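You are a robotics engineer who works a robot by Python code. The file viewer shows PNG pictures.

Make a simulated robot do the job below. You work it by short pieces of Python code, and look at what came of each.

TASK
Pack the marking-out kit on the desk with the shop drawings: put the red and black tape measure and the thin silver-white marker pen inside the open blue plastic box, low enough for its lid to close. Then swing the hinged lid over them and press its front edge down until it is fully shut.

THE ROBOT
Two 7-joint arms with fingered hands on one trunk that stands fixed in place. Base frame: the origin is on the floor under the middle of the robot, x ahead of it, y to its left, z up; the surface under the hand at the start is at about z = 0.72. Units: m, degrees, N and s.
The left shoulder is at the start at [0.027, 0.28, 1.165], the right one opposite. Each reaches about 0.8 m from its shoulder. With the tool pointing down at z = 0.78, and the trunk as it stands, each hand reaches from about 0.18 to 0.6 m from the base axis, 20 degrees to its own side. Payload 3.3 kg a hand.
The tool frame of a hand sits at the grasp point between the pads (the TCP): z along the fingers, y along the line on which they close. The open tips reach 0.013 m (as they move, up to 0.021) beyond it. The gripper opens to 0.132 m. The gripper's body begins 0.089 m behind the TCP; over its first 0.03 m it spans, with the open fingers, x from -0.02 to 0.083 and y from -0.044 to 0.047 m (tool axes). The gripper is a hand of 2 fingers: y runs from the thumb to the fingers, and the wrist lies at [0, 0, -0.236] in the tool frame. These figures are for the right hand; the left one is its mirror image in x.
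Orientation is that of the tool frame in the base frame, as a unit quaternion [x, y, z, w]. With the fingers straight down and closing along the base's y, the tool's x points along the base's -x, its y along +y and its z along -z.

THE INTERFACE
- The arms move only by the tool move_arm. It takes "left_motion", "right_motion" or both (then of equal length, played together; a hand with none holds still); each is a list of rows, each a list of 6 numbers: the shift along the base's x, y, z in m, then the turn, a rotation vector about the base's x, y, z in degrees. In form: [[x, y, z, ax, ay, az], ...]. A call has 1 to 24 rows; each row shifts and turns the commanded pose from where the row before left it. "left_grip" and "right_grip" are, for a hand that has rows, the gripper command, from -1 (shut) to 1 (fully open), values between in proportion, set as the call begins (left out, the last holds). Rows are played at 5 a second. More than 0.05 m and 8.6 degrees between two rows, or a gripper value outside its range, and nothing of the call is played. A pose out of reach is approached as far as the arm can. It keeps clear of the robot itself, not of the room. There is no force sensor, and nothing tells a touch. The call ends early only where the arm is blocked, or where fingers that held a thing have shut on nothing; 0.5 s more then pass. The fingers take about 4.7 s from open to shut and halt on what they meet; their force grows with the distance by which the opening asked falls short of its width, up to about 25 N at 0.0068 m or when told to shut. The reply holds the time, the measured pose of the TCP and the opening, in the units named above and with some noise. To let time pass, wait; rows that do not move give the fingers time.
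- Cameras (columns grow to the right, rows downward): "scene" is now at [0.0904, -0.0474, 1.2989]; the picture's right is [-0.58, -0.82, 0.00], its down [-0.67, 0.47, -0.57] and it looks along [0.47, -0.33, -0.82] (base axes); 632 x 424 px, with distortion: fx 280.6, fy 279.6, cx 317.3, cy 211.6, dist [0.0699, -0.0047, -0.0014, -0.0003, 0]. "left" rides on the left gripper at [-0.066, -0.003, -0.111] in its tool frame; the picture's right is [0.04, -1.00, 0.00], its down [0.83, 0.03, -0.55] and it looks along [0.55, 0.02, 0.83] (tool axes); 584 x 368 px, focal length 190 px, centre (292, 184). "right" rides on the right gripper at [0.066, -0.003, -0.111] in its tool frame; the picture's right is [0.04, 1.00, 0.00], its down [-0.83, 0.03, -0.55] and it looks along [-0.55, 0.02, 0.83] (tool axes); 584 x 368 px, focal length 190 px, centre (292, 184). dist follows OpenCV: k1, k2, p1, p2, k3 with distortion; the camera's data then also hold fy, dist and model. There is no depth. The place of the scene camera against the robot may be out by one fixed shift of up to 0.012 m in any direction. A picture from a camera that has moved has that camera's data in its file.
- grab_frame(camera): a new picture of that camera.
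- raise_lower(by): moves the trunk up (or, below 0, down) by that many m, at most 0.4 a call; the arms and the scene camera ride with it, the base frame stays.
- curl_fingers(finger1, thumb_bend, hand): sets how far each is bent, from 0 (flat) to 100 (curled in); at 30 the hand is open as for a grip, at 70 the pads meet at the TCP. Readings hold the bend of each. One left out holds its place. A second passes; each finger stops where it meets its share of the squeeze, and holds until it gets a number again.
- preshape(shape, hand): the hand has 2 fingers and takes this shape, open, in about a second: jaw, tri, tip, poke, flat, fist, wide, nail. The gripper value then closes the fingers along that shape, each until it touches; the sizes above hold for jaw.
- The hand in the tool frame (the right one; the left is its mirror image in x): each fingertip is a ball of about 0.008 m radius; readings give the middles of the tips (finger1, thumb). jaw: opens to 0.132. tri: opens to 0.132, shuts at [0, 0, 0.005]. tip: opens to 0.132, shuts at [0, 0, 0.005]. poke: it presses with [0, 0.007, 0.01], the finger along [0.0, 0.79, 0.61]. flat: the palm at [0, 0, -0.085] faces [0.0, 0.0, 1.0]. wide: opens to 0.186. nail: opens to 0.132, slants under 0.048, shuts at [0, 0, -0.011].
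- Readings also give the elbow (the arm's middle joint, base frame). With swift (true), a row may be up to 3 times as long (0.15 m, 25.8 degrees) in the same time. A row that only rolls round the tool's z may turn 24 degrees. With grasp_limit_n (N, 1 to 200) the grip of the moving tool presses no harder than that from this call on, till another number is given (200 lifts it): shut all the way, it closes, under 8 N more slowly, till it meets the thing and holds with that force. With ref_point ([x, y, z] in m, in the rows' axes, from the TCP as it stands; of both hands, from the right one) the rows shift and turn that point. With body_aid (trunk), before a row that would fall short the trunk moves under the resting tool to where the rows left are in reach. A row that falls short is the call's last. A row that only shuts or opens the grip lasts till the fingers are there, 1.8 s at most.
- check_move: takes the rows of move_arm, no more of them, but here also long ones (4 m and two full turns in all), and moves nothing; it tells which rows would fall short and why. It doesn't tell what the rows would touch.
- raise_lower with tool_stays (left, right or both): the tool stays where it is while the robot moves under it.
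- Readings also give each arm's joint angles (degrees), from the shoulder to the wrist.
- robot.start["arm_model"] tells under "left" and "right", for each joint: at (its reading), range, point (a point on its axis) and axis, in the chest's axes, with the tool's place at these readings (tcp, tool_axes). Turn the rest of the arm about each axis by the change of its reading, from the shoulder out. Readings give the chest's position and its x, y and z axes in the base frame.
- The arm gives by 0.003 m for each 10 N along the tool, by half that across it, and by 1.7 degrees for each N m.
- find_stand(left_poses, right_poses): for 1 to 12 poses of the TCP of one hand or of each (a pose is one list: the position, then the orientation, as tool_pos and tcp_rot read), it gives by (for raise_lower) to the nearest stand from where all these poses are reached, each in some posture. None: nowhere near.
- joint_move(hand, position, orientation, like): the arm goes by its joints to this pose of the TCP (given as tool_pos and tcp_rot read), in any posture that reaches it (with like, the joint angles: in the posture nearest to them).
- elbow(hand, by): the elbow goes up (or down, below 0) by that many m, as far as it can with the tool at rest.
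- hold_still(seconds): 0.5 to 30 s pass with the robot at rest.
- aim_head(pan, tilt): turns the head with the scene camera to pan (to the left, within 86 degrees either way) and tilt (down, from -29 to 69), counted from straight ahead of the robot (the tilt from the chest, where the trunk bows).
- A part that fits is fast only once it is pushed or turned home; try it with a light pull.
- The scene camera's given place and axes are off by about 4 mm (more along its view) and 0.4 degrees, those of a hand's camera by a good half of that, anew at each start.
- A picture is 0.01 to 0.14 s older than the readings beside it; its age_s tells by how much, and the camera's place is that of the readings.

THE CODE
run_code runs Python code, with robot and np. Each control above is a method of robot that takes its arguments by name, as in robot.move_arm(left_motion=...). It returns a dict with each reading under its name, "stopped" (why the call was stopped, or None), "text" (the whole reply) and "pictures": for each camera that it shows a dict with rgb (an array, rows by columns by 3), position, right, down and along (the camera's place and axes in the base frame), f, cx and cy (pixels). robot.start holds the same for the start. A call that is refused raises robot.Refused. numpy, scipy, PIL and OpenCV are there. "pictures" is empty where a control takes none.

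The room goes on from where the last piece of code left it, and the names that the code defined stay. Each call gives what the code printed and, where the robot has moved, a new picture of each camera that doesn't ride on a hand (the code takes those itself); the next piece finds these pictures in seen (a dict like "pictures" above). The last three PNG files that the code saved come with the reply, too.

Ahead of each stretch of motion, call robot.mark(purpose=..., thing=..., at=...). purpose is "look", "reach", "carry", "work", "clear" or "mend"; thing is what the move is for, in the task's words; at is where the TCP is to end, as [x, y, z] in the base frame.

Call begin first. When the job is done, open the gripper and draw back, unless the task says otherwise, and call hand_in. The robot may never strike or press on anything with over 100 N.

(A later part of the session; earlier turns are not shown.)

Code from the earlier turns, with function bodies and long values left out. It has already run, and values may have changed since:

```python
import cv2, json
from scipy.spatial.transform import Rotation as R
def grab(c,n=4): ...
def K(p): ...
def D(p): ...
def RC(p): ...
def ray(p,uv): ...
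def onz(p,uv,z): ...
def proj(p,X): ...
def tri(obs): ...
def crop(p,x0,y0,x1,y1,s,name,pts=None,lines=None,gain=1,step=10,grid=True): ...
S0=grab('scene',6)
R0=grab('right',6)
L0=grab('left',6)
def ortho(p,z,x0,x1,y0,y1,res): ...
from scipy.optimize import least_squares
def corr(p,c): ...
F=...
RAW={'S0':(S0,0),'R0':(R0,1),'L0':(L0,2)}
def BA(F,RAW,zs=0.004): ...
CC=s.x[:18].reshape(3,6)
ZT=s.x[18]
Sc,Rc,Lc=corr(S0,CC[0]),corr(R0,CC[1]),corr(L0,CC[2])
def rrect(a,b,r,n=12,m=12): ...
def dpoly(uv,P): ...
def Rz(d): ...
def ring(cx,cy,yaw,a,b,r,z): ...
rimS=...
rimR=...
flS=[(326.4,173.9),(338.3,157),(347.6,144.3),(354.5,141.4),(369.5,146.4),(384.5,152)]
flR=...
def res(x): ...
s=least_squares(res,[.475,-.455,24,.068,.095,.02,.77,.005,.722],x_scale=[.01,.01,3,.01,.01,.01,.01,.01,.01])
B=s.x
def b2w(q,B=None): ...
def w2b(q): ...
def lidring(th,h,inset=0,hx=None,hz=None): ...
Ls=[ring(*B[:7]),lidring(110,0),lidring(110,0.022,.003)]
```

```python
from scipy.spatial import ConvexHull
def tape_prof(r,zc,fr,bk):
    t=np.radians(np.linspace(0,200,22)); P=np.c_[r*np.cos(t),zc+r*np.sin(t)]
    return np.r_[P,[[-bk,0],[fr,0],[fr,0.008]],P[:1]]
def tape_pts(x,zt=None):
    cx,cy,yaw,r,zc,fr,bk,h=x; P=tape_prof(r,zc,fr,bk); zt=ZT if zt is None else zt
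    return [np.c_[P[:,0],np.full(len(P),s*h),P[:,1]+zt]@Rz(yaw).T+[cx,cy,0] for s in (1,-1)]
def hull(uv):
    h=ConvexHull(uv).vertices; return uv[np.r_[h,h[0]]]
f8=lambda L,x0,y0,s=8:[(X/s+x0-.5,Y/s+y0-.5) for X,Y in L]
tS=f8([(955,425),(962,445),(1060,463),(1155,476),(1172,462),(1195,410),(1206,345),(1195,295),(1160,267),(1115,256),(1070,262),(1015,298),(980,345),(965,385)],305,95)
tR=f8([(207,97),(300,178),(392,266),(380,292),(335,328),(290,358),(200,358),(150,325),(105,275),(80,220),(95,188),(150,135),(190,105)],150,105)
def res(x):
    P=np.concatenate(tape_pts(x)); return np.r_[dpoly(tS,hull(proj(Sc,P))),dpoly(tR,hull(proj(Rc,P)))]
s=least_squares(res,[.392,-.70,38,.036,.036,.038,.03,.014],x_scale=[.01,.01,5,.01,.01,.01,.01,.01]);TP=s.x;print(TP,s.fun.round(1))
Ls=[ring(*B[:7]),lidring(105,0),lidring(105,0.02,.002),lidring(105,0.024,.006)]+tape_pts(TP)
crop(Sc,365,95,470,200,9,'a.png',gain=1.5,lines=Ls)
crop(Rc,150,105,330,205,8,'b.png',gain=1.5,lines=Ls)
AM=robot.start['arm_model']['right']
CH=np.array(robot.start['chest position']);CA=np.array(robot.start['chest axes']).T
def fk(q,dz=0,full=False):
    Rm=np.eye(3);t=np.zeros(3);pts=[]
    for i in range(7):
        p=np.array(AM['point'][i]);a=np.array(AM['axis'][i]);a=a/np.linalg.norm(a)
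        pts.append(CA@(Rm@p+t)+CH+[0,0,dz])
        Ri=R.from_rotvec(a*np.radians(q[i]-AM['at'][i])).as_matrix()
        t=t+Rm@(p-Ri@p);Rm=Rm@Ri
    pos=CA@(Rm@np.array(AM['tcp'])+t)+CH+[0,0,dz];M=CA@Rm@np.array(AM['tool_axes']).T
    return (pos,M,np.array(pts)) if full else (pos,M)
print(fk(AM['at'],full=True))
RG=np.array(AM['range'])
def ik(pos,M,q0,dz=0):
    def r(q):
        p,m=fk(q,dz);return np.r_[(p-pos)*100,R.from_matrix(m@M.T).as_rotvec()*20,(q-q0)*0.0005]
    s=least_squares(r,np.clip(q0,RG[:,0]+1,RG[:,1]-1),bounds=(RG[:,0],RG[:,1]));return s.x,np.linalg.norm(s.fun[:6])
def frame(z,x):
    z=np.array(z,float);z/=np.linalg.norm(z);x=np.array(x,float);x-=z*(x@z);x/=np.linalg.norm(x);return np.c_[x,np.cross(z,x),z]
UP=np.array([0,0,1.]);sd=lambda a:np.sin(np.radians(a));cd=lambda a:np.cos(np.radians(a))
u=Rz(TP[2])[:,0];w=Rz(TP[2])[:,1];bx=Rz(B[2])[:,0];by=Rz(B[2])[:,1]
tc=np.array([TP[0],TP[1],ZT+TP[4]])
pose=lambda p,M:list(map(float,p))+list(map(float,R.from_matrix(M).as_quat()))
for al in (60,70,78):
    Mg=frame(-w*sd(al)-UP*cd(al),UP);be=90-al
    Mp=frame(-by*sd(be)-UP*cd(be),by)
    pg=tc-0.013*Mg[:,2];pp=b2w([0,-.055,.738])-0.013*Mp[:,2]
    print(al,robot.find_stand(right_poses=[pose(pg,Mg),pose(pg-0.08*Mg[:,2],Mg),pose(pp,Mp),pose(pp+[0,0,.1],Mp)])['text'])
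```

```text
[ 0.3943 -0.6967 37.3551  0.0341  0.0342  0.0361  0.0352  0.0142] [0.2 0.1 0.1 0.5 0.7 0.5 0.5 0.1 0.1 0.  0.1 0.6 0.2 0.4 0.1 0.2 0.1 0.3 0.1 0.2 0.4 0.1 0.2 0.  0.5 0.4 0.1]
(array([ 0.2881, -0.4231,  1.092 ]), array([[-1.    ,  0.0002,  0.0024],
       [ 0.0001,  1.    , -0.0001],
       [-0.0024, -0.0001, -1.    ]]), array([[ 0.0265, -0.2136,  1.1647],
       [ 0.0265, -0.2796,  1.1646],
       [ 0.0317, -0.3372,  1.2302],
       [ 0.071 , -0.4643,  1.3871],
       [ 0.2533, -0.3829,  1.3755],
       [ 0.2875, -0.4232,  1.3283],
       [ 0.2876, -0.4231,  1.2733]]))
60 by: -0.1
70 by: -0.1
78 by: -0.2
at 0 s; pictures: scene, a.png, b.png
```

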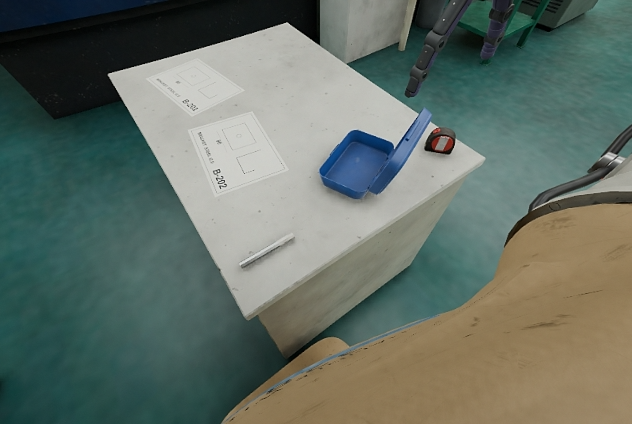

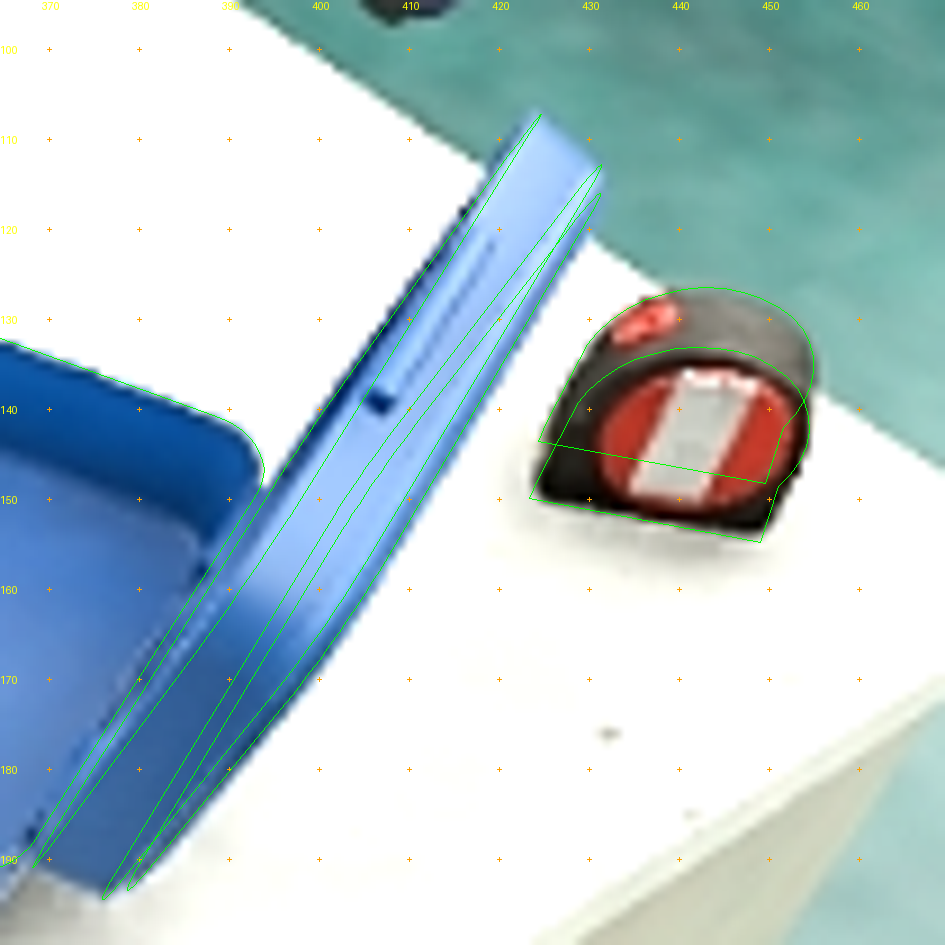

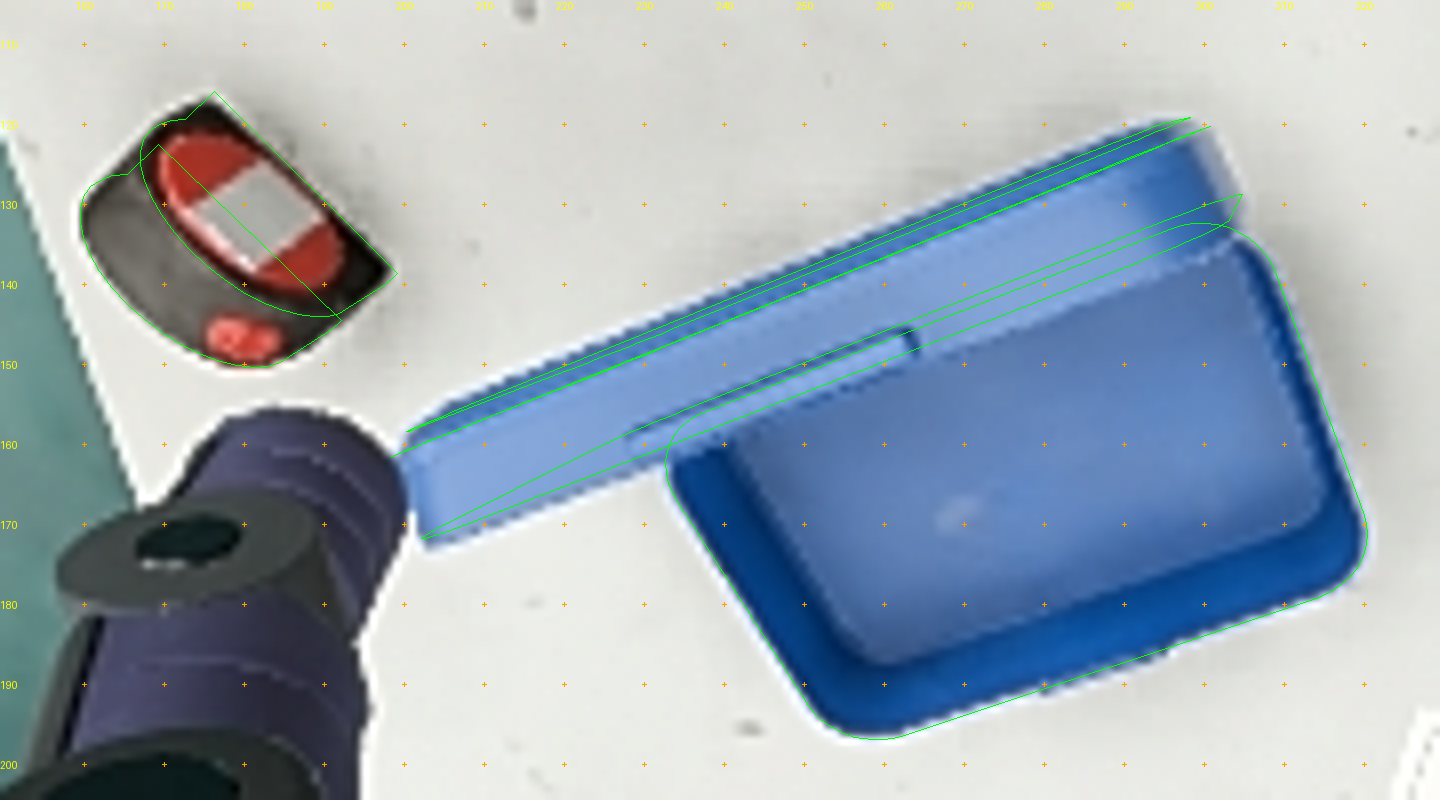

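```python
AX=np.array(AM['axis']);AX/=np.linalg.norm(AX,axis=1)[:,None];PT=np.array(AM['point']);AT=np.array(AM['at'])
def rod(a,t):
    Kx=np.array([[0,-a[2],a[1]],[a[2],0,-a[0]],[-a[1],a[0],0]]);return np.eye(3)+np.sin(t)*Kx+(1-np.cos(t))*Kx@Kx
def fkJ(q,dz=0):
    Rm=CA.copy();t=CH+[0.003,0,dz];P=np.zeros((7,3));A=np.zeros((7,3))
    for i in range(7):
        P[i]=Rm@PT[i]+t;A[i]=Rm@AX[i];Ri=rod(AX[i],np.radians(q[i]-AT[i]));t=t+Rm@(PT[i]-Ri@PT[i]);Rm=Rm@Ri
    pos=Rm@np.array(AM['tcp'])+t;M=Rm@np.array(AM['tool_axes']).T
    return pos,M,P,np.r_[np.cross(A,pos-P).T,A.T*0.25]
def ik(pos,M,q0,dz=0,it=60,mid=0):
    q=np.array(q0,float)
    for k in range(it):
        p,m,P,J=fkJ(q,dz);e=np.r_[pos-p,R.from_matrix(M@m.T).as_rotvec()*.25]
        if np.linalg.norm(e)<1e-4 and (mid==0 or k>6):break
        Jp=J.T@np.linalg.inv(J@J.T+1e-4*np.eye(6));dq=np.degrees(Jp@e)
        if mid and k<6:
            g=1/np.maximum(q-RG[:,0],1)**2-1/np.maximum(RG[:,1]-q,1)**2; n=(np.eye(7)-Jp@J)@g*mid; dq+=n*min(1,2/(abs(n).max()+1e-9))
        dq*=min(1,20/(abs(dq).max()+1e-9));q=np.clip(q+dq,RG[:,0],RG[:,1])
    return q,np.linalg.norm(e)
marg=lambda q:min((q-RG[:,0]).min(),(RG[:,1]-q).min())
rng=np.random.default_rng(0)
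def sols(pos,M,dz,n=40):
    out=[]
    for _ in range(n):
        q,e=ik(pos,M,rng.uniform(RG[:,0],RG[:,1]),dz)
        if e<1e-3: out.append((marg(q),q,fkJ(q,dz)[2][3]))
    return sorted(out,key=lambda a:-a[0])
def show(name,pos,M,dzs=(0,-.1,-.2,-.3),k=2):
    for dz in dzs:
        S=sols(pos,M,dz); print(name,dz,len(S),' | '.join(f'{m:.0f} {q.round(0)} {e.round(2)}' for m,q,e in S[:k]))
for al in (50,60,70,78):
    Mg=frame(-w*sd(al)-UP*cd(al),UP);be=90-al
    Mp=frame(-by*sd(be)-UP*cd(be),by)
    show(f'g{al}',tc-0.013*Mg[:,2],Mg);show(f'p{al}',b2w([0,-.055,.738])-0.013*Mp[:,2],Mp)
show('pen',np.array([.389,-.127,.73]),frame(-UP,[0,1,0]))
show('press',b2w([.055,0,.79]),frame(-UP,by))
```

```text
g50 0 25 46 [ -2.  28.  25.  88.   2. -53. 126.] [ 0.04 -0.43  0.91] | 39 [  5.  16.  36.  88.   7. -52. 102.] [ 0.07 -0.38  0.89]
g50 -0.1 30 42 [  82.   89. -104.  101.  -37.  -47. -130.] [ 0.06 -0.57  1.05] | 41 [  5.  24.  38. 103.  -6. -72. 116.] [ 0.07 -0.41  0.81]
g50 -0.2 29 25 [ 18.  27.  37. 110.   9. -90.  95.] [ 0.12 -0.43  0.73] | 25 [ 20.  25.  44. 110. -17. -90. 111.] [ 0.13 -0.42  0.73]
g50 -0.3 16 24 [   4.  119.   -7.  107.  -60.  -21. -109.] [ 0.05 -0.54  1.  ] | 20 [149.  12. 127. 110.  12. -11. -77.] [ 0.19 -0.36  1.09]
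p50 0 24 33 [ 30.  25. -33.  72.  49. -82. -50.] [ 0.18 -0.39  0.94] | 32 [ 39.  36. -34.  71. -52. -81.  44.] [ 0.2  -0.44  0.98]
p50 -0.1 17 13 [  33.   35.  -27.   92.   13. -102.  -24.] [ 0.18 -0.44  0.87] | 5 [107. -18. 141.  92.   4.   5. 167.] [ 0.31 -0.21  1.12]
p50 -0.2 5 0 [  70.  -21.   45.   88.   84.  -16. -165.] [ 0.3  -0.19  0.88] | 0 [ 117.   36. -128.   88.  -84.  -16.  114.] [ 0.26 -0.43  1.05]
p50 -0.3 5 0 [ 134.   30. -138.   86.  -84.   -1.  108.] [ 0.24 -0.41  1.02] | 0 [139. -16. 147.  98.   0.  24. 146.] [ 0.24 -0.22  1.06]
g60 0 24 46 [ -5.  23.  21.  87.  17. -39. 117.] [ 0.03 -0.4   0.9 ] | 40 [ -9.  33.  10.  86.  20. -42. 132.] [ 0.01 -0.44  0.92]
g60 -0.1 29 31 [ 10.   8.  43. 104.  14. -55.  83.] [ 0.09 -0.34  0.79] | 29 [  62.   89.  -96.  104.  -10.  -59. -143.] [ 0.06 -0.57  1.04]
g60 -0.2 29 31 [ 105.   96. -110.  113.  -51.  -57. -130.] [ 0.03 -0.57  0.96] | 31 [ 22.  16.  33. 113.  51. -73.  50.] [ 0.14 -0.38  0.71]
g60 -0.3 15 20 [ 22.  33.  35. 118.   7. -95.  98.] [ 0.13 -0.45  0.65] | 20 [ 25.  30.  41. 118. -11. -95. 107.] [ 0.15 -0.44  0.65]
p60 0 23 29 [ 31.  21. -17.  72.  39. -86. -55.] [ 0.19 -0.38  0.94] | 28 [ 30.  27.  -9.  74. -23. -87.  -2.] [ 0.18 -0.41  0.95]
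p60 -0.1 20 10 [  34.   27.  -10.   88.    6. -105.  -32.] [ 0.19 -0.41  0.86] | 10 [  34.   24.   -0.   87.  -18. -105.  -17.] [ 0.19 -0.4   0.85]
p60 -0.2 15 7 [126. -11. 140.  92.  15.  21. 153.] [ 0.28 -0.24  1.11] | 6 [ 120.   38. -131.   81.  -78.   -4.  104.] [ 0.25 -0.44  1.06]
p60 -0.3 11 6 [138. -11. 141.  89.  14.  35. 147.] [ 0.24 -0.24  1.06] | 0 [ 138.   28. -147.   78.  -76.   15.  100.] [ 0.23 -0.4   1.04]
g70 0 20 49 [ -7.  26.   9.  80.  30. -26. 122.] [ 0.02 -0.41  0.9 ] | 49 [ -7.  27.   9.  80.  31. -26. 123.] [ 0.02 -0.41  0.9 ]
g70 -0.1 15 42 [-14.  39.   9. 102.  33. -47. 126.] [-0.01 -0.47  0.84] | 42 [ -7.  23.  23. 102.  25. -42. 109.] [ 0.01 -0.4   0.8 ]
g70 -0.2 25 28 [ -6.  32.  26. 116.  23. -62. 109.] [ 0.02 -0.44  0.72] | 28 [  7.  16.  36. 116.  22. -60.  86.] [ 0.07 -0.37  0.69]
g70 -0.3 27 24 [ 13.  37.  21. 120.  54. -81.  71.] [ 0.1  -0.46  0.65] | 23 [ 10.  34.  43. 121. -30. -81. 136.] [ 0.08 -0.46  0.64]
p70 0 20 27 [ 37.  24.   5.  63. -44. -88.   4.] [ 0.21 -0.4   0.96] | 24 [ 33.  20.   1.  69.   2. -91. -36.] [ 0.19 -0.38  0.94]
p70 -0.1 11 12 [ 109.   38. -135.   70.  -64.    4.   98.] [ 0.27 -0.44  1.11] | 7 [  39.   20.   10.   80.  -17. -108.  -27.] [ 0.22 -0.38  0.87]
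p70 -0.2 12 0 [  96.   -9.   77.   67.   84.    1. -172.] [ 0.32 -0.26  0.99] | 0 [-65. 140.  61.  66. -84.   1.  89.] [ 0.25 -0.45  1.05]
p70 -0.3 7 0 [ 131.   30. -139.   59.  -84.   21.   83.] [ 0.24 -0.41  1.01] | 0 [ 131.   30. -139.   59.  -84.   21.   83.] [ 0.24 -0.41  1.01]
g78 0 21 44 [ -5.  26.   1.  72.  40. -14. 127.] [ 0.03 -0.41  0.9 ] | 39 [ -5.  31.  -7.  71.  44. -18. 133.] [ 0.03 -0.43  0.91]
g78 -0.1 12 46 [ -9.  23.  17.  98.  32. -29. 110.] [ 0.  -0.4  0.8] | 31 [ -1.   8.  35.  99.  17. -25.  95.] [ 0.04 -0.34  0.78]
g78 -0.2 21 31 [-22.  63.  -2. 112.  53. -58. 133.] [ 0.   -0.54  0.83] | 31 [-12.  37.  16. 113.  39. -51. 111.] [-0.   -0.46  0.74]
g78 -0.3 31 22 [ 11.  24.  30. 122.  34. -66.  77.] [ 0.1  -0.41  0.61] | 21 [ -5.  42.  24. 123.  32. -69. 106.] [ 0.03 -0.48  0.65]
p78 0 21 27 [ 49.  12.   6.  46.  57. -84. -95.] [ 0.26 -0.35  0.99] | 25 [ 50.  12.   7.  45.  59. -82. -97.] [ 0.26 -0.34  0.99]
p78 -0.1 16 5 [  44.   21.    7.   73.    4. -110.  -47.] [ 0.23 -0.39  0.88] | 5 [  44.   20.   11.   73.   -5. -110.  -40.] [ 0.23 -0.38  0.88]
p78 -0.2 9 5 [126.   6. 142.  73.  27.  42. 152.] [ 0.28 -0.33  1.11] | 1 [-65. 143.  56.  53. -83.  14.  78.] [ 0.26 -0.44  1.05]
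p78 -0.3 8 8 [133.   6. 134.  63.  45.  55. 164.] [ 0.26 -0.33  1.04] | 1 [ 122.    9.  112.   41.   83.   42. -166.] [ 0.28 -0.35  1.  ]
pen 0 9 9 [  79.   10. -100.   78.  -75.  -10.  158.] [ 0.31 -0.3   1.09] | 7 [  87.    7. -116.   82.  -63.   -1.  165.] [ 0.32 -0.29  1.13]
pen -0.1 3 1 [ 92.  12. -97.  90. -83.   0. 168.] [ 0.32 -0.31  1.06] | 0 [ 91.  12. -96.  90. -84.  -1. 168.] [ 0.32 -0.31  1.06]
pen -0.2 4 0 [109.  12. -98.  94. -84.  16. 172.] [ 0.31 -0.31  1.05] | 0 [ 110.   12. -100.   95.  -83.   17.  172.] [ 0.31 -0.31  1.05]
pen -0.3 9 3 [ 129.   10. -107.   91.  -79.   37.  169.] [ 0.27 -0.3   1.04] | 0 [ 127.   10. -103.   89.  -84.   34.  167.] [ 0.27 -0.3   1.03]
press 0 17 25 [ 62.  21.  12.  28. -53. -90.   5.] [ 0.28 -0.39  1.05] | 24 [ 63.  10.   5.  29.  52. -91. -87.] [ 0.29 -0.33  1.05]
press -0.1 8 6 [ 101.   17.  141.   25.   71.   52. -161.] [ 0.3  -0.38  1.09] | 6 [ 101.   17.  141.   25.   71.   52. -161.] [ 0.3  -0.38  1.09]
press -0.2 1 0 [  96.   24.   14.    2.  -70. -107.   22.] [ 0.29 -0.4   1.01]
press -0.3 0
at 0 s; pictures: none, as the robot has not moved
```

```python
for nm,xx in (('pen+',[0,1,0]),('pen-',[0,-1,0])):
  for tl in (0,):
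    for dz in (0.05,0,-.05):
        S=sols(np.array([.389,-.127,.735]),frame(-UP,xx),dz,80)
        print(nm,dz,len(S))
        for m,q,e in S[:12:3]: print('   ',round(m),q.round(0),e.round(2))
def fs(*ps):
    return robot.find_stand(right_poses=[pose(p,M) for p,M in ps])['text']
for al in (45,50,55,60,65,70,75):
    Mg=frame(-w*sd(al)-UP*cd(al),UP);be=90-al
    Mp=frame(-by*sd(be)-UP*cd(be),by)
    pg=tc-0.013*Mg[:,2];pp=b2w([0,-.055,.738])-0.013*Mp[:,2]
    print(al,fs((pg,Mg)),fs((pg-.06*Mg[:,2],Mg)),fs((pp,Mp)),fs((pp+[0,0,.08],Mp)))
print(fs(([.389,-.127,.735],frame(-UP,[0,1,0]))),fs(([.389,-.127,.735],frame(-UP,[0,-1,0]))))
```

```text
pen+ 0.05 30
    17 [  76.    7. -108.   71.  -66.   -9.  155.] [ 0.31 -0.29  1.13]
    14 [  20.   -7.  -26.   82.   11. -101.   15.] [ 0.14 -0.23  0.95]
    14 [  21.   -6.  -31.   80.   26. -101.    5.] [ 0.15 -0.24  0.95]
    13 [  26.   -6.  -39.   75.   56. -102.  -17.] [ 0.17 -0.23  0.96]
pen+ 0 24
    8 [  85.    8. -111.   81.  -67.   -3.  164.] [ 0.32 -0.3   1.12]
    5 [ 76.  10. -95.  78. -79. -14. 157.] [ 0.31 -0.3   1.08]
    4 [  20.  -10.  -16.   90.  -13. -111.   30.] [ 0.15 -0.22  0.9 ]
    4 [  23.   -4.  -31.   89.   21. -111.   11.] [ 0.16 -0.24  0.9 ]
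pen+ -0.05 14
    6 [  89.   11. -103.   87.  -76.   -3.  166.] [ 0.32 -0.31  1.09]
    0 [ 113.   -5. -147.   95.  -30.   16. -172.] [ 0.31 -0.24  1.2 ]
    0 [ 113.   -5. -147.   95.  -30.   16. -172.] [ 0.31 -0.24  1.2 ]
    0 [  98.    8. -118.   90.  -62.    6.  172.] [ 0.32 -0.29  1.13]
pen- 0.05 39
    26 [  81.    5. -119.   74.  -58.   -2.  -19.] [ 0.31 -0.28  1.15]
    18 [  86.    2. -129.   76.  -51.    3.  -13.] [ 0.32 -0.27  1.17]
    13 [  72.    8. -101.   70.  -71.  -14.  -29.] [ 0.3  -0.29  1.11]
    8 [  30.   -8.  -43.   67.   76. -103.  146.] [ 0.18 -0.22  0.97]
pen- 0 39
    25 [  91.    6. -122.   84.  -58.    2.  -11.] [ 0.32 -0.29  1.15]
    17 [  85.    9. -111.   81.  -67.   -4.  -17.] [ 0.32 -0.3   1.12]
    14 [  97.    2. -133.   86.  -47.    8.   -5.] [ 0.32 -0.27  1.17]
    11 [  98.    0. -136.   87.  -44.    9.   -3.] [ 0.32 -0.26  1.18]
pen- -0.05 17
    18 [ 104.    4. -129.   92.  -52.   10.   -3.] [ 0.32 -0.28  1.16]
    4 [ 86.  11. -98.  86. -80.  -6. -16.] [ 0.32 -0.31  1.08]
    0 [ 83.  12. -93.  84. -84.  -9. -17.] [ 0.32 -0.31  1.07]
    0 [ 113.   -5. -147.   95.  -30.   16.    8.] [ 0.31 -0.24  1.2 ]
45 by: 0.0 by: 0.0 by: -0.1 by: 0.0
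50 by: 0.0 by: 0.0 by: -0.1 by: 0.0
55 by: 0.0 by: 0.0 by: -0.1 by: 0.0
60 by: 0.0 by: 0.0 by: -0.1 by: 0.0
65 by: 0.0 by: 0.0 by: -0.1 by: -0.1
70 by: -0.1 by: 0.0 by: -0.2 by: -0.1
75 by: -0.1 by: 0.0 by: -0.2 by: -0.1
by: 0.0 by: 0.0
at 0 s; pictures: scene
```

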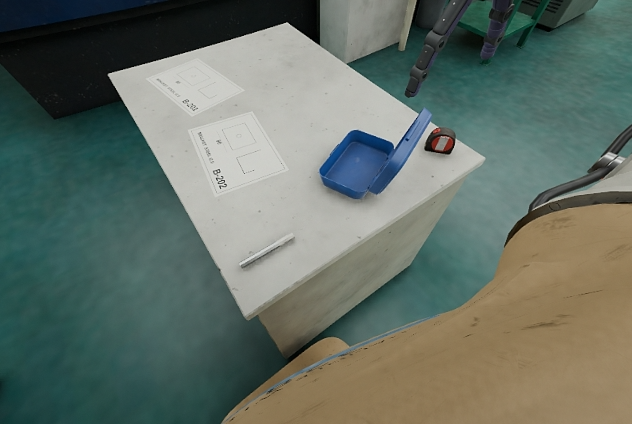

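```python
def lidcloud(th=104.5):
    P=[]
    for h,ins in ((0,0),(.01,.001),(.02,.002),(.024,.006),(.024,.02),(.024,.035),(.024,.05),(.024,.065)):
        q=rrect(B[3]-ins,B[4]-ins,min(B[5],B[3]-ins));L=np.r_[0,np.cumsum(np.linalg.norm(np.diff(q,axis=0),axis=1))];t=np.arange(0,L[-1],.008)
        P.append(np.c_[np.interp(t,L,q[:,0]),np.interp(t,L,q[:,1]),np.full(len(t),B[6]+h)])
    P.append(np.c_[np.full(9,B[3]+.005),np.linspace(-.035,.035,9),np.full(9,B[6]+.003)])
    H=np.array([-B[3]-.003,0,B[6]]);return b2w(R.from_euler('y',-th,degrees=True).apply(np.concatenate(P)-H)+H)
LC=lidcloud()
def dseg(P,a,b):
    d=b-a;t=np.clip((P-a)@d/(d@d),0,1);return np.linalg.norm(a+t[:,None]*d-P,axis=1).min()
def armclear(q,dz,LC=LC):
    pos,M,P,J=fkJ(q,dz);return min(dseg(LC,P[i],P[i+1]) for i in (2,3,4,5))
def dbox(P,lo,hi): return np.linalg.norm(np.maximum(0,np.maximum(lo-P,P-np.array(hi))),axis=1).min()
def handclear(pos,M,half=.066,LC=LC):
    Q=(LC-pos)@M
    return np.array([dbox(Q,np.array([-.015,-half,-.089]),[.015,half,.021]),dbox(Q,np.array([-.022,-.047,-.138]),[.088,.047,-.089]),dseg(Q,np.array([0,0,-.15]),np.array([0,0,-.236]))-.045]).round(3)
def nullscan(name,pos,M,dz,n=70):
    S=sols(pos,M,dz,n);S=[s for s in S if s[0]>6];S.sort(key=lambda s:s[2][2]);last=None
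    print(name,'dz',dz,'hand',handclear(pos,M))
    kept=[]
    for m,q,e in S:
        if any(abs(q-k).max()<22 for k in kept):continue
        kept.append(q);print('    m%3d'%m,q.round(0),e.round(2),'clr %.3f'%armclear(q,dz))
for al in (62,72):
    Mg=frame(-w*sd(al)-UP*cd(al),UP);be=90-al
    Mp=frame(-by*sd(be)-UP*cd(be),by)
    for dz in (0,-.07):
        nullscan(f'g{al}',tc-0.013*Mg[:,2],Mg,dz);nullscan(f'p{al}',b2w([0,-.055,.736])-0.013*Mp[:,2],Mp,dz)
```

```text
g62 dz 0 hand [0.012 0.015 0.039]
    m 30 [  5.   7.  41.  86.  10. -32.  93.] [ 0.07 -0.33  0.88] clr 0.087
    m 19 [ 19.  -4.  63.  87.   0. -31.  71.] [ 0.13 -0.29  0.89] clr 0.087
    m 44 [ -4.  22.  21.  86.  18. -36. 115.] [ 0.03 -0.4   0.9 ] clr 0.087
    m 15 [ 47.  -8. 103.  86. -15. -34.  35.] [ 0.23 -0.27  0.95] clr 0.071
    m 18 [-10.  49. -11.  85.  26. -45. 154.] [ 0.02 -0.5   0.97] clr 0.087
    m 14 [ 67.   2. 133.  85. -24. -41.   5.] [ 0.29 -0.31  1.03] clr 0.054
    m 13 [  29.   73.  -80.   86.   20.  -56. -158.] [ 0.08 -0.55  1.07] clr 0.087
    m 26 [  53.   73. -110.   86.   15.  -58. -145.] [ 0.11 -0.55  1.09] clr 0.087
    m  9 [  74.   69. -137.   86.    9.  -59. -130.] [ 0.14 -0.55  1.11] clr 0.087
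p62 dz 0 hand [0.008 0.035 0.064]
    m 27 [ 29.  23. -12.  74.  17. -88. -39.] [ 0.18 -0.39  0.94] clr 0.053
    m 29 [ 32.  19. -14.  70.  41. -86. -60.] [ 0.19 -0.37  0.94] clr 0.064
    m 22 [ 36.  13. -10.  63.  61. -79. -83.] [ 0.21 -0.34  0.94] clr 0.084
    m 10 [  43.    1.   14.   57.   73.  -58. -112.] [ 0.24 -0.29  0.96] clr 0.109
    m 30 [ 37.  30. -10.  66. -53. -83.  25.] [ 0.2  -0.42  0.97] clr 0.078
    m 13 [  54.  -10.   46.   60.   69.  -32. -133.] [ 0.27 -0.25  1.  ] clr 0.109
    m 12 [ 49.  36. -34.  58. -71. -67.  54.] [ 0.22 -0.44  1.02] clr 0.109
    m 11 [ 62.  40. -63.  57. -73. -50.  70.] [ 0.24 -0.45  1.05] clr 0.109
    m  7 [  76.  -16.   98.   68.   46.   -3. -163.] [ 0.3  -0.23  1.08] clr 0.109
    m 17 [  80.   39. -104.   61.  -66.  -26.   89.] [ 0.27 -0.44  1.11] clr 0.109
    m 10 [  92.   32. -137.   66.  -54.   -9.  106.] [ 0.29 -0.42  1.15] clr 0.109
g62 dz -0.07 hand [0.012 0.015 0.039]
    m 31 [  6.   9.  40. 100.  12. -47.  91.] [ 0.07 -0.34  0.81] clr 0.087
    m 18 [ 23.  -5.  62. 100.   5. -45.  65.] [ 0.15 -0.28  0.83] clr 0.087
    m 44 [ -9.  29.  21. 100.  18. -50. 120.] [ 0.01 -0.43  0.84] clr 0.087
    m 24 [-16.  49.   6.  99.  18. -54. 148.] [-0.   -0.5   0.91] clr 0.087
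    m 18 [ 72.  -5. 120. 100. -13. -47.   7.] [ 0.3  -0.28  0.98] clr 0.044
    m 10 [   1.   81.  -40.  100.   10.  -60. -162.] [ 0.05 -0.56  1.03] clr 0.087
    m 17 [  24.   84.  -66.  100.    8.  -60. -155.] [ 0.06 -0.57  1.05] clr 0.087
    m 20 [  45.   84.  -89.  100.    7.  -60. -151.] [ 0.07 -0.57  1.05] clr 0.087
    m 25 [  70.   84. -115.  100.    5.  -60. -147.] [ 0.08 -0.57  1.06] clr 0.087
    m  6 [  93.   82. -141.  100.    3.  -60. -141.] [ 0.09 -0.57  1.07] clr 0.087
p62 dz -0.07 hand [0.008 0.035 0.064]
    m 14 [  32.   24.   -1.   84.  -13. -100.  -20.] [ 0.19 -0.4   0.88] clr 0.027
    m 14 [  34.   27.  -15.   82.   27. -100.  -47.] [ 0.19 -0.4   0.88] clr 0.030
    m 13 [  37.   21.    9.   77.  -54. -101.   10.] [ 0.21 -0.39  0.89] clr 0.034
    m 13 [  38.   27.  -26.   77.   54. -101.  -67.] [ 0.21 -0.4   0.9 ] clr 0.035
    m  6 [  43.   26.  -33.   70.   77. -103.  -86.] [ 0.22 -0.39  0.91] clr 0.042
    m  8 [  90.   42. -106.   70.  -76.  -23.   95.] [ 0.26 -0.45  1.08] clr 0.109
    m 13 [ 103.   36. -134.   75.  -63.   -9.  106.] [ 0.28 -0.44  1.12] clr 0.109
g72 dz 0 hand [0.016 0.016 0.048]
    m 25 [  6.   3.  45.  81.   8. -14.  90.] [ 0.07 -0.31  0.88] clr 0.098
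    m 16 [ 20.  -6.  71.  81. -10. -14.  68.] [ 0.13 -0.27  0.89] clr 0.098
    m 47 [ -7.  27.   5.  79.  34. -23. 125.] [ 0.02 -0.42  0.91] clr 0.098
    m 15 [ 37.  -8.  99.  80. -26. -19.  47.] [ 0.19 -0.27  0.92] clr 0.098
    m 20 [ 53.  -2. 126.  77. -40. -29.  25.] [ 0.25 -0.29  0.97] clr 0.079
    m  6 [  35.   65. -100.   77.   44.  -60. -165.] [ 0.11 -0.53  1.04] clr 0.097
    m 10 [  61.   63. -136.   79.   31.  -68. -139.] [ 0.15 -0.53  1.07] clr 0.098
p72 dz 0 hand [0.008 0.051 0.064]
    m 24 [ 34.  20.   4.  67.  -4. -91. -33.] [ 0.2  -0.38  0.95] clr 0.061
    m 24 [ 35.  18.  -0.  65.  23. -90. -55.] [ 0.21 -0.37  0.95] clr 0.064
    m 28 [ 40.  15.  -2.  59.  49. -87. -79.] [ 0.22 -0.35  0.96] clr 0.079
    m 25 [ 37.  22.   7.  63. -35. -89.  -7.] [ 0.21 -0.39  0.96] clr 0.071
    m 17 [  46.    9.    6.   50.   67.  -76. -102.] [ 0.25 -0.33  0.98] clr 0.105
    m 26 [ 42.  27.   2.  55. -58. -83.  17.] [ 0.22 -0.41  0.98] clr 0.086
    m  9 [  59.   -0.   42.   44.   74.  -43. -130.] [ 0.29 -0.3   1.03] clr 0.111
    m 10 [ 57.  36. -36.  44. -74. -56.  48.] [ 0.24 -0.44  1.04] clr 0.111
    m 10 [ 67.  39. -64.  45. -74. -37.  61.] [ 0.25 -0.44  1.07] clr 0.111
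    m 16 [ 79.  39. -97.  49. -67. -15.  77.] [ 0.27 -0.44  1.11] clr 0.111
    m 22 [  89.   36. -124.   55.  -58.   -0.   91.] [ 0.28 -0.43  1.13] clr 0.111
    m  6 [ 95.   2. 139.  65.  26.  17. 166.] [ 0.32 -0.31  1.16] clr 0.111
g72 dz -0.07 hand [0.016 0.016 0.048]
    m 24 [  6.   1.  46.  97.   8. -28.  86.] [ 0.07 -0.31  0.81] clr 0.098
    m 14 [ 23.  -9.  70.  97.  -8. -28.  67.] [ 0.14 -0.26  0.82] clr 0.098
    m 44 [ -8.  21.  21.  96.  26. -33. 110.] [ 0.01 -0.39  0.83] clr 0.098
    m 11 [ 42. -12.  95.  96. -22. -32.  49.] [ 0.21 -0.25  0.87] clr 0.096
    m 33 [-13.  48.  -9.  94.  43. -44. 139.] [ 0.   -0.49  0.9 ] clr 0.098
    m 16 [ -8.  63. -31.  93.  48. -52. 156.] [ 0.03 -0.53  0.95] clr 0.098
    m 11 [  70.   75. -134.   94.   41.  -68. -161.] [ 0.11 -0.56  1.04] clr 0.098
p72 dz -0.07 hand [0.008 0.051 0.064]
    m 11 [  37.   21.    4.   76.    2. -103.  -40.] [ 0.21 -0.38  0.89] clr 0.031
    m 11 [  42.   24.  -13.   70.   47. -104.  -72.] [ 0.22 -0.39  0.9 ] clr 0.037
    m  8 [  48.   20.   22.   59.  -75. -104.   19.] [ 0.24 -0.39  0.93] clr 0.050
    m  8 [  91.   42. -104.   59.  -75.  -11.   84.] [ 0.26 -0.46  1.08] clr 0.111
    m 19 [ 100.   39. -127.   64.  -65.    1.   93.] [ 0.27 -0.45  1.11] clr 0.111
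    m  6 [107.   0. 140.  75.  25.  21. 159.] [ 0.32 -0.3   1.15] clr 0.111
at 0 s; pictures: none, as the robot has not moved
```

```python
AL=70
Mg=frame(-w*sd(AL)-UP*cd(AL),UP);pg=tc-0.013*Mg[:,2]
ppre=pg-0.065*Mg[:,2]-0.05*u+0.055*UP
print(ppre,handclear(ppre,Mg,.083))
for seed in ([-10,35,10,95,30,-40,125],[-15,50,-5,95,35,-45,140],[-5,20,25,95,25,-35,110]):
    q1,e=ik(ppre,Mg,seed);print(q1.round(0),e,fkJ(q1)[2][3])
    for t in np.linspace(0,1,11):
        q=AT+(q1-AT)*t;p,M,P,J=fkJ(q);print('  ',round(t,1),p.round(3),P[5].round(2),P[3].round(2),handclear(p,M,.083),round(armclear(q,0),3))
```

```text
[ 0.3101 -0.6688  0.8332] [0.033 0.076 0.092]
[-30.  32.  15. 111.  37. -40. 124.] 2.24612571200975e-06 [-0.0774 -0.4387  0.9436]
   0.0 [ 0.291 -0.423  1.092] [ 0.29 -0.42  1.33] [ 0.07 -0.46  1.39] [0.176 0.283 0.303] 0.379
   0.1 [ 0.343 -0.408  1.057] [ 0.3  -0.45  1.29] [ 0.08 -0.5   1.35] [0.122 0.235 0.261] 0.336
   0.2 [ 0.393 -0.388  1.036] [ 0.31 -0.47  1.24] [ 0.08 -0.53  1.3 ] [0.084 0.187 0.224] 0.296
   0.3 [ 0.439 -0.374  1.029] [ 0.32 -0.48  1.2 ] [ 0.08 -0.56  1.25] [0.097 0.145 0.193] 0.26
   0.4 [ 0.479 -0.377  1.033] [ 0.32 -0.49  1.16] [ 0.07 -0.57  1.19] [0.11  0.132 0.168] 0.228
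   0.5 [ 0.508 -0.402  1.04 ] [ 0.31 -0.5   1.12] [ 0.05 -0.57  1.14] [0.104 0.138 0.143] 0.197
   0.6 [ 0.52  -0.451  1.038] [ 0.29 -0.51  1.07] [ 0.03 -0.56  1.09] [0.09  0.108 0.115] 0.165
   0.7 [ 0.509 -0.516  1.018] [ 0.27 -0.51  1.03] [ 0.01 -0.54  1.04] [0.069 0.073 0.081] 0.134
   0.8 [ 0.471 -0.584  0.975] [ 0.25 -0.51  0.99] [-0.02 -0.52  1.  ] [0.035 0.035 0.053] 0.114
   0.9 [ 0.403 -0.641  0.911] [ 0.21 -0.51  0.95] [-0.05 -0.48  0.97] [0.    0.023 0.052] 0.113
   1.0 [ 0.31  -0.669  0.833] [ 0.18 -0.49  0.91] [-0.08 -0.44  0.94] [0.033 0.076 0.092] 0.144
[-35.  50.  -1. 110.  52. -46. 137.] 5.987049406451223e-06 [-0.0602 -0.5021  0.9972]
   0.0 [ 0.291 -0.423  1.092] [ 0.29 -0.42  1.33] [ 0.07 -0.46  1.39] [0.176 0.283 0.303] 0.379
   0.1 [ 0.345 -0.413  1.054] [ 0.31 -0.45  1.29] [ 0.08 -0.5   1.35] [0.121 0.234 0.258] 0.334
   0.2 [ 0.396 -0.397  1.027] [ 0.32 -0.46  1.24] [ 0.09 -0.53  1.31] [0.077 0.183 0.218] 0.291
   0.3 [ 0.443 -0.385  1.014] [ 0.32 -0.48  1.2 ] [ 0.08 -0.55  1.27] [0.084 0.136 0.184] 0.252
   0.4 [ 0.482 -0.387  1.01 ] [ 0.32 -0.49  1.15] [ 0.08 -0.56  1.23] [0.094 0.118 0.156] 0.217
   0.5 [ 0.511 -0.409  1.01 ] [ 0.31 -0.5   1.11] [ 0.07 -0.57  1.18] [0.087 0.121 0.128] 0.183
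   0.6 [ 0.522 -0.453  1.005] [ 0.3  -0.5   1.07] [ 0.05 -0.57  1.14] [0.072 0.09  0.098] 0.15
   0.7 [ 0.511 -0.512  0.986] [ 0.28 -0.51  1.02] [ 0.02 -0.56  1.09] [0.054 0.055 0.064] 0.119
   0.8 [ 0.473 -0.578  0.95 ] [ 0.25 -0.51  0.98] [-0.   -0.55  1.06] [0.025 0.019 0.04 ] 0.102
   0.9 [ 0.405 -0.634  0.897] [ 0.22 -0.5   0.95] [-0.03 -0.53  1.02] [0.    0.017 0.045] 0.107
   1.0 [ 0.31  -0.669  0.833] [ 0.18 -0.49  0.91] [-0.06 -0.5   1.  ] [0.033 0.076 0.092] 0.144
[-22.  16.  29. 112.  22. -37. 112.] 1.1106533805726136e-06 [-0.0623 -0.3715  0.9024]
   0.0 [ 0.291 -0.423  1.092] [ 0.29 -0.42  1.33] [ 0.07 -0.46  1.39] [0.176 0.283 0.303] 0.379
   0.1 [ 0.342 -0.405  1.062] [ 0.3  -0.45  1.29] [ 0.08 -0.51  1.34] [0.125 0.239 0.265] 0.34
   0.2 [ 0.391 -0.383  1.048] [ 0.31 -0.47  1.25] [ 0.07 -0.54  1.29] [0.095 0.193 0.233] 0.304
   0.3 [ 0.438 -0.369  1.051] [ 0.31 -0.49  1.21] [ 0.07 -0.56  1.23] [0.116 0.157 0.208] 0.273
   0.4 [ 0.477 -0.375  1.064] [ 0.31 -0.5   1.17] [ 0.06 -0.57  1.17] [0.132 0.149 0.187] 0.245
   0.5 [ 0.504 -0.406  1.078] [ 0.3  -0.51  1.13] [ 0.04 -0.57  1.11] [0.128 0.159 0.165] 0.217
   0.6 [ 0.515 -0.461  1.079] [ 0.29 -0.52  1.09] [ 0.02 -0.55  1.05] [0.113 0.133 0.138] 0.187
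   0.7 [ 0.503 -0.531  1.056] [ 0.27 -0.52  1.05] [ 0.   -0.52  1.  ] [0.087 0.097 0.105] 0.155
   0.8 [ 0.464 -0.601  1.005] [ 0.24 -0.52  1.  ] [-0.02 -0.48  0.96] [0.047 0.057 0.073] 0.131
   0.9 [ 0.398 -0.652  0.927] [ 0.21 -0.51  0.96] [-0.04 -0.43  0.92] [0.    0.034 0.062] 0.122
   1.0 [ 0.31  -0.669  0.833] [ 0.18 -0.49  0.91] [-0.06 -0.37  0.9 ] [0.033 0.076 0.092] 0.144
at 0 s; pictures: none, as the robot has not moved
```

```python
def rows_between(poses):
    return [list(map(float,np.r_[b[0]-a[0],np.degrees(R.from_matrix(b[1]@a[1].T).as_rotvec())])) for a,b in zip(poses[:-1],poses[1:])]
p0=np.array(robot.start['right_tool_pos']);M0=R.from_quat(robot.start['right_tcp_rot']).as_matrix()
def down(yaw): return frame(-UP,[cd(yaw),sd(yaw),0])
for al in (58,64,70):
    Mg=frame(-w*sd(al)-UP*cd(al),UP);pg=tc-0.013*Mg[:,2];be=90-al
    ppre=pg-0.06*Mg[:,2]-0.035*u+0.05*UP
    Mp=frame(-by*sd(be)-UP*cd(be),by);pp=b2w([0,-.055,.736])-0.013*Mp[:,2]
    W=[(p0,M0),(ppre+[-.02,0,.08],Mg),(ppre,Mg),(pg,Mg)]
    print(al,np.round(rows_between(W)[0],2),robot.check_move(right_motion=rows_between(W))['text'])
    W2=W+[(pg+[0,-.02,.05],Mg),(np.array([.40,-.68,.86]),frame(-w*sd(35)-UP*cd(35),-u)),(b2w([0,-.15,.83]),Mp),(pp+[0,0,.06],Mp),(pp,Mp)]
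    r=robot.check_move(right_motion=rows_between(W2));print('   ',r['text'],r.keys())
```

```text
58 [  0.02  -0.24  -0.17 -63.46  31.4  114.22] every row is in reach
right fingertips at the last pose, as now bent (base frame): [[0.33, -0.736, 0.757], [0.447, -0.646, 0.757]]
    every row is in reach
right fingertips at the last pose, as now bent (base frame): [[0.558, -0.47, 0.744], [0.423, -0.531, 0.744]] dict_keys(['stopped', 'text', 'every row is in reach', 'right fingertips at the last pose, as now bent (base frame)', 'pictures'])
64 [  0.01  -0.24  -0.18 -69.74  34.5  111.36] right hand would fall short: row 3 (row 3: joint 1 at its end (1 is at the shoulder); short by 0.08 m and 0.0 degrees; another posture of the arm reaches the last pose; with body_aid the robot looks for a place from which the rows are in reach)
right fingertips at the last pose, as now bent (base frame): [[0.329, -0.735, 0.756], [0.447, -0.645, 0.756]]
    right hand would fall short: row 3, 4, 5, 6, 7, 8 (row 3: joint 1 at its end (1 is at the shoulder); short by 0.08 m and 0.0 degrees; another posture of the arm reaches the last pose; with body_aid the robot looks for a place from which the rows are in reach)
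right fingertips at the last pose, as now bent (base frame): [[0.558, -0.471, 0.744], [0.423, -0.532, 0.744]] dict_keys(['stopped', 'text', 'right hand would fall short', 'right fingertips at the last pose, as now bent (base frame)', 'pictures'])
70 [  0.01  -0.24  -0.18 -75.94  37.57 108.22] right hand would fall short: row 1, 2, 3 (row 1: joint 2, 5 at its end (1 is at the shoulder); short by 0.037 m and 18.0 degrees; another posture of the arm reaches the last pose; with body_aid the robot looks for a place from which the rows are in reach)
right fingertips at the last pose, as now bent (base frame): [[0.329, -0.735, 0.755], [0.447, -0.645, 0.755]]
    right hand would fall short: row 1, 2, 3, 4, 5, 6, 7, 8 (row 1: joint 2, 5 at its end (1 is at the shoulder); short by 0.037 m and 18.0 degrees; another posture of the arm reaches the last pose; with body_aid the robot looks for a place from which the rows are in reach)
right fingertips at the last pose, as now bent (base frame): [[0.559, -0.472, 0.745], [0.424, -0.532, 0.745]] dict_keys(['stopped', 'text', 'right hand would fall short', 'right fingertips at the last pose, as now bent (base frame)', 'pictures'])
at 0 s; pictures: scene
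```

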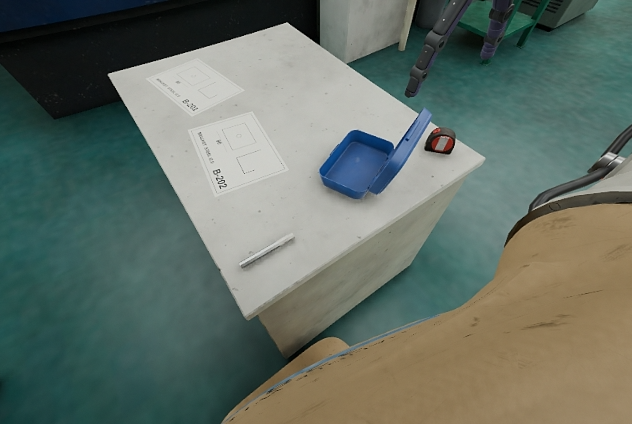

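```python
from scipy.spatial.transform import Slerp
def dense(W,dp=.02,da=5):
    out=[W[0]]
    for a,b in zip(W[:-1],W[1:]):
        rv=R.from_matrix(b[1]@a[1].T).as_rotvec();n=int(np.ceil(max(np.linalg.norm(b[0]-a[0])/dp,np.degrees(np.linalg.norm(rv))/da,1e-6)))
        for k in range(1,n+1): out.append((a[0]+(b[0]-a[0])*k/n,R.from_rotvec(rv*k/n).as_matrix()@a[1]))
    return out
def sim(W,q,dz=0,mid=300,every=4,half=.066,LC=LC,raw=False):
    Dn=W if raw else dense(W)
    for i,(p,M) in enumerate(Dn):
        q,e=ik(p,M,q,dz,it=25,mid=mid)
        if every and (i%every==0 or i==len(Dn)-1): print(i,p.round(3),q.round(0),'e%.3f'%e,fkJ(q,dz)[2][3].round(2),handclear(p,M,half,LC),round(armclear(q,dz,LC),3))
    return q
al=58
Mg=frame(-w*sd(al)-UP*cd(al),UP);pg=tc-0.013*Mg[:,2];be=90-al
ppre=pg-0.06*Mg[:,2]-0.035*u+0.05*UP
Mp=frame(-by*sd(be)-UP*cd(be),by);pp=b2w([0,-.055,.736])-0.013*Mp[:,2]
W=[(p0,M0),(ppre+[-.02,0,.08],Mg),(ppre,Mg),(pg,Mg)]
W2=W+[(pg+[0,-.02,.05],Mg),(np.array([.40,-.68,.86]),frame(-w*sd(35)-UP*cd(35),-u)),(b2w([0,-.15,.83]),Mp),(pp+[0,0,.06],Mp),(pp,Mp)]
q=sim(W2,AT)
for yaw in (90,270):
    W3=W2+[(pp+[0,0,.07],Mp),(np.array([.43,-.27,.82]),down((114+yaw)/2)),(np.array([.389,-.127,.79]),down(yaw)),(np.array([.389,-.127,.73]),down(yaw)),(np.array([.389,-.127,.80]),down(yaw)),(b2w([0,.025,.80]),down(yaw-11)),(b2w([0,.025,.735]),down(yaw-11))]
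    print(yaw,robot.check_move(right_motion=rows_between(W3))['text'])
```

```text
0 [ 0.293 -0.424  1.09 ] [ -3. 140.  18. 113. -74.  48.  40.] e0.000 [ 0.07 -0.46  1.39] [0.174 0.281 0.301] 0.377
4 [ 0.295 -0.461  1.065] [-10. 141.  18. 113. -77.  40.  22.] e0.000 [ 0.1  -0.45  1.39] [0.146 0.25  0.272] 0.348
8 [ 0.298 -0.497  1.04 ] [-15. 142.  17. 117. -77.  28.   9.] e0.000 [ 0.12 -0.45  1.38] [0.121 0.214 0.239] 0.314
12 [ 0.3   -0.533  1.015] [-19. 141.  14. 123. -77.  13.  -2.] e0.000 [ 0.14 -0.46  1.37] [0.111 0.183 0.204] 0.277
16 [ 0.302 -0.569  0.989] [-23. 139.   9. 129. -75.  -6. -12.] e0.000 [ 0.15 -0.47  1.35] [0.094 0.156 0.17 ] 0.239
20 [ 0.305 -0.605  0.964] [-27. 135.   1. 132. -71. -28. -26.] e0.000 [ 0.15 -0.48  1.33] [0.07  0.126 0.143] 0.208
24 [ 0.307 -0.642  0.939] [-22. 123. -13. 131. -60. -51. -57.] e0.000 [ 0.12 -0.53  1.29] [0.051 0.105 0.13 ] 0.191
28 [ 0.313 -0.669  0.904] [  -4.  114.  -47.  124.   -8.  -59. -120.] e0.000 [ 0.06 -0.55  1.26] [0.046 0.089 0.118] 0.178
32 [ 0.329 -0.669  0.84 ] [ -12.   98.  -41.  114.    6.  -62. -140.] e0.000 [ 0.06 -0.57  1.18] [0.031 0.058 0.076] 0.132
36 [ 0.368 -0.682  0.786] [  -2.   78.  -41.   97.   10.  -57. -160.] e0.000 [ 0.05 -0.56  1.09] [0.017 0.027 0.043] 0.092
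40 [ 0.388 -0.701  0.792] [  14.   79.  -53.   92.    2.  -53. -154.] e0.000 [ 0.06 -0.56  1.09] [0.012 0.023 0.032] 0.082
44 [ 0.39  -0.704  0.817] [  17.   82.  -47.   94.  -18.  -54. -131.] e0.000 [ 0.06 -0.56  1.11] [0.008 0.016 0.025] 0.081
48 [ 0.392 -0.698  0.827] [  20.   80.  -38.   93.  -38.  -53. -105.] e0.000 [ 0.07 -0.56  1.11] [0.027 0.018 0.023] 0.082
52 [ 0.395 -0.692  0.838] [ 23.  77. -30.  91. -54. -50. -84.] e0.000 [ 0.08 -0.56  1.1 ] [0.042 0.035 0.03 ] 0.094
56 [ 0.397 -0.686  0.849] [ 27.  76. -25.  87. -64. -45. -65.] e0.000 [ 0.09 -0.56  1.1 ] [0.045 0.039 0.044] 0.111
60 [ 0.4  -0.68  0.86] [ 30.  77. -23.  85. -69. -39. -48.] e0.000 [ 0.09 -0.56  1.11] [0.032 0.033 0.061] 0.13
64 [ 0.425 -0.663  0.854] [ 40.  69. -28.  80. -73. -46. -29.] e0.000 [ 0.12 -0.55  1.09] [0.    0.008 0.042] 0.111
68 [ 0.451 -0.646  0.849] [ 48.  63. -34.  74. -75. -51. -10.] e0.000 [ 0.15 -0.53  1.08] [0.002 0.    0.029] 0.099
72 [ 0.476 -0.63   0.843] [ 54.  56. -37.  66. -74. -56.   7.] e0.000 [ 0.18 -0.51  1.07] [0.027 0.    0.032] 0.1
76 [ 0.501 -0.613  0.837] [ 57.  48. -34.  56. -71. -62.  18.] e0.000 [ 0.21 -0.49  1.07] [0.03  0.    0.049] 0.113
80 [ 0.527 -0.596  0.831] [ 59.  41. -29.  48. -62. -68.  25.] e0.000 [ 0.24 -0.46  1.06] [0.028 0.046 0.072] 0.133
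84 [ 0.512 -0.545  0.819] [ 51.  36. -16.  59. -72. -80.  39.] e0.000 [ 0.23 -0.44  1.03] [0.016 0.062 0.074] 0.132
88 [ 0.491 -0.499  0.787] [ 37.  27.  -4.  73. -64. -92.  30.] e0.000 [ 0.2  -0.41  0.97] [0.008 0.048 0.065] 0.095
90 [ 0.491 -0.499  0.747] [ 37.  32. -18.  69. -53. -82.  31.] e0.000 [ 0.2  -0.43  0.97] [0.008 0.03  0.064] 0.077
90 right hand would fall short: row 10, 11, 12, 13, 14 (row 10: joint 6 at its end (1 is at the shoulder); short by 0.119 m and 18.0 degrees; another posture of the arm reaches the last pose; with body_aid the robot looks for a place from which the rows are in reach)
right fingertips at the last pose, as now bent (base frame): [[0.532, -0.446, 0.731], [0.387, -0.418, 0.731]]
270 right hand would fall short: row 10, 11, 12, 13, 14, 15 (row 10: joint 6 at its end (1 is at the shoulder); short by 0.093 m and 32.0 degrees; another posture of the arm reaches the last pose; with body_aid the robot looks for a place from which the rows are in reach)
right fingertips at the last pose, as now bent (base frame): [[0.387, -0.418, 0.731], [0.532, -0.446, 0.731]]
at 0 s; pictures: scene
```

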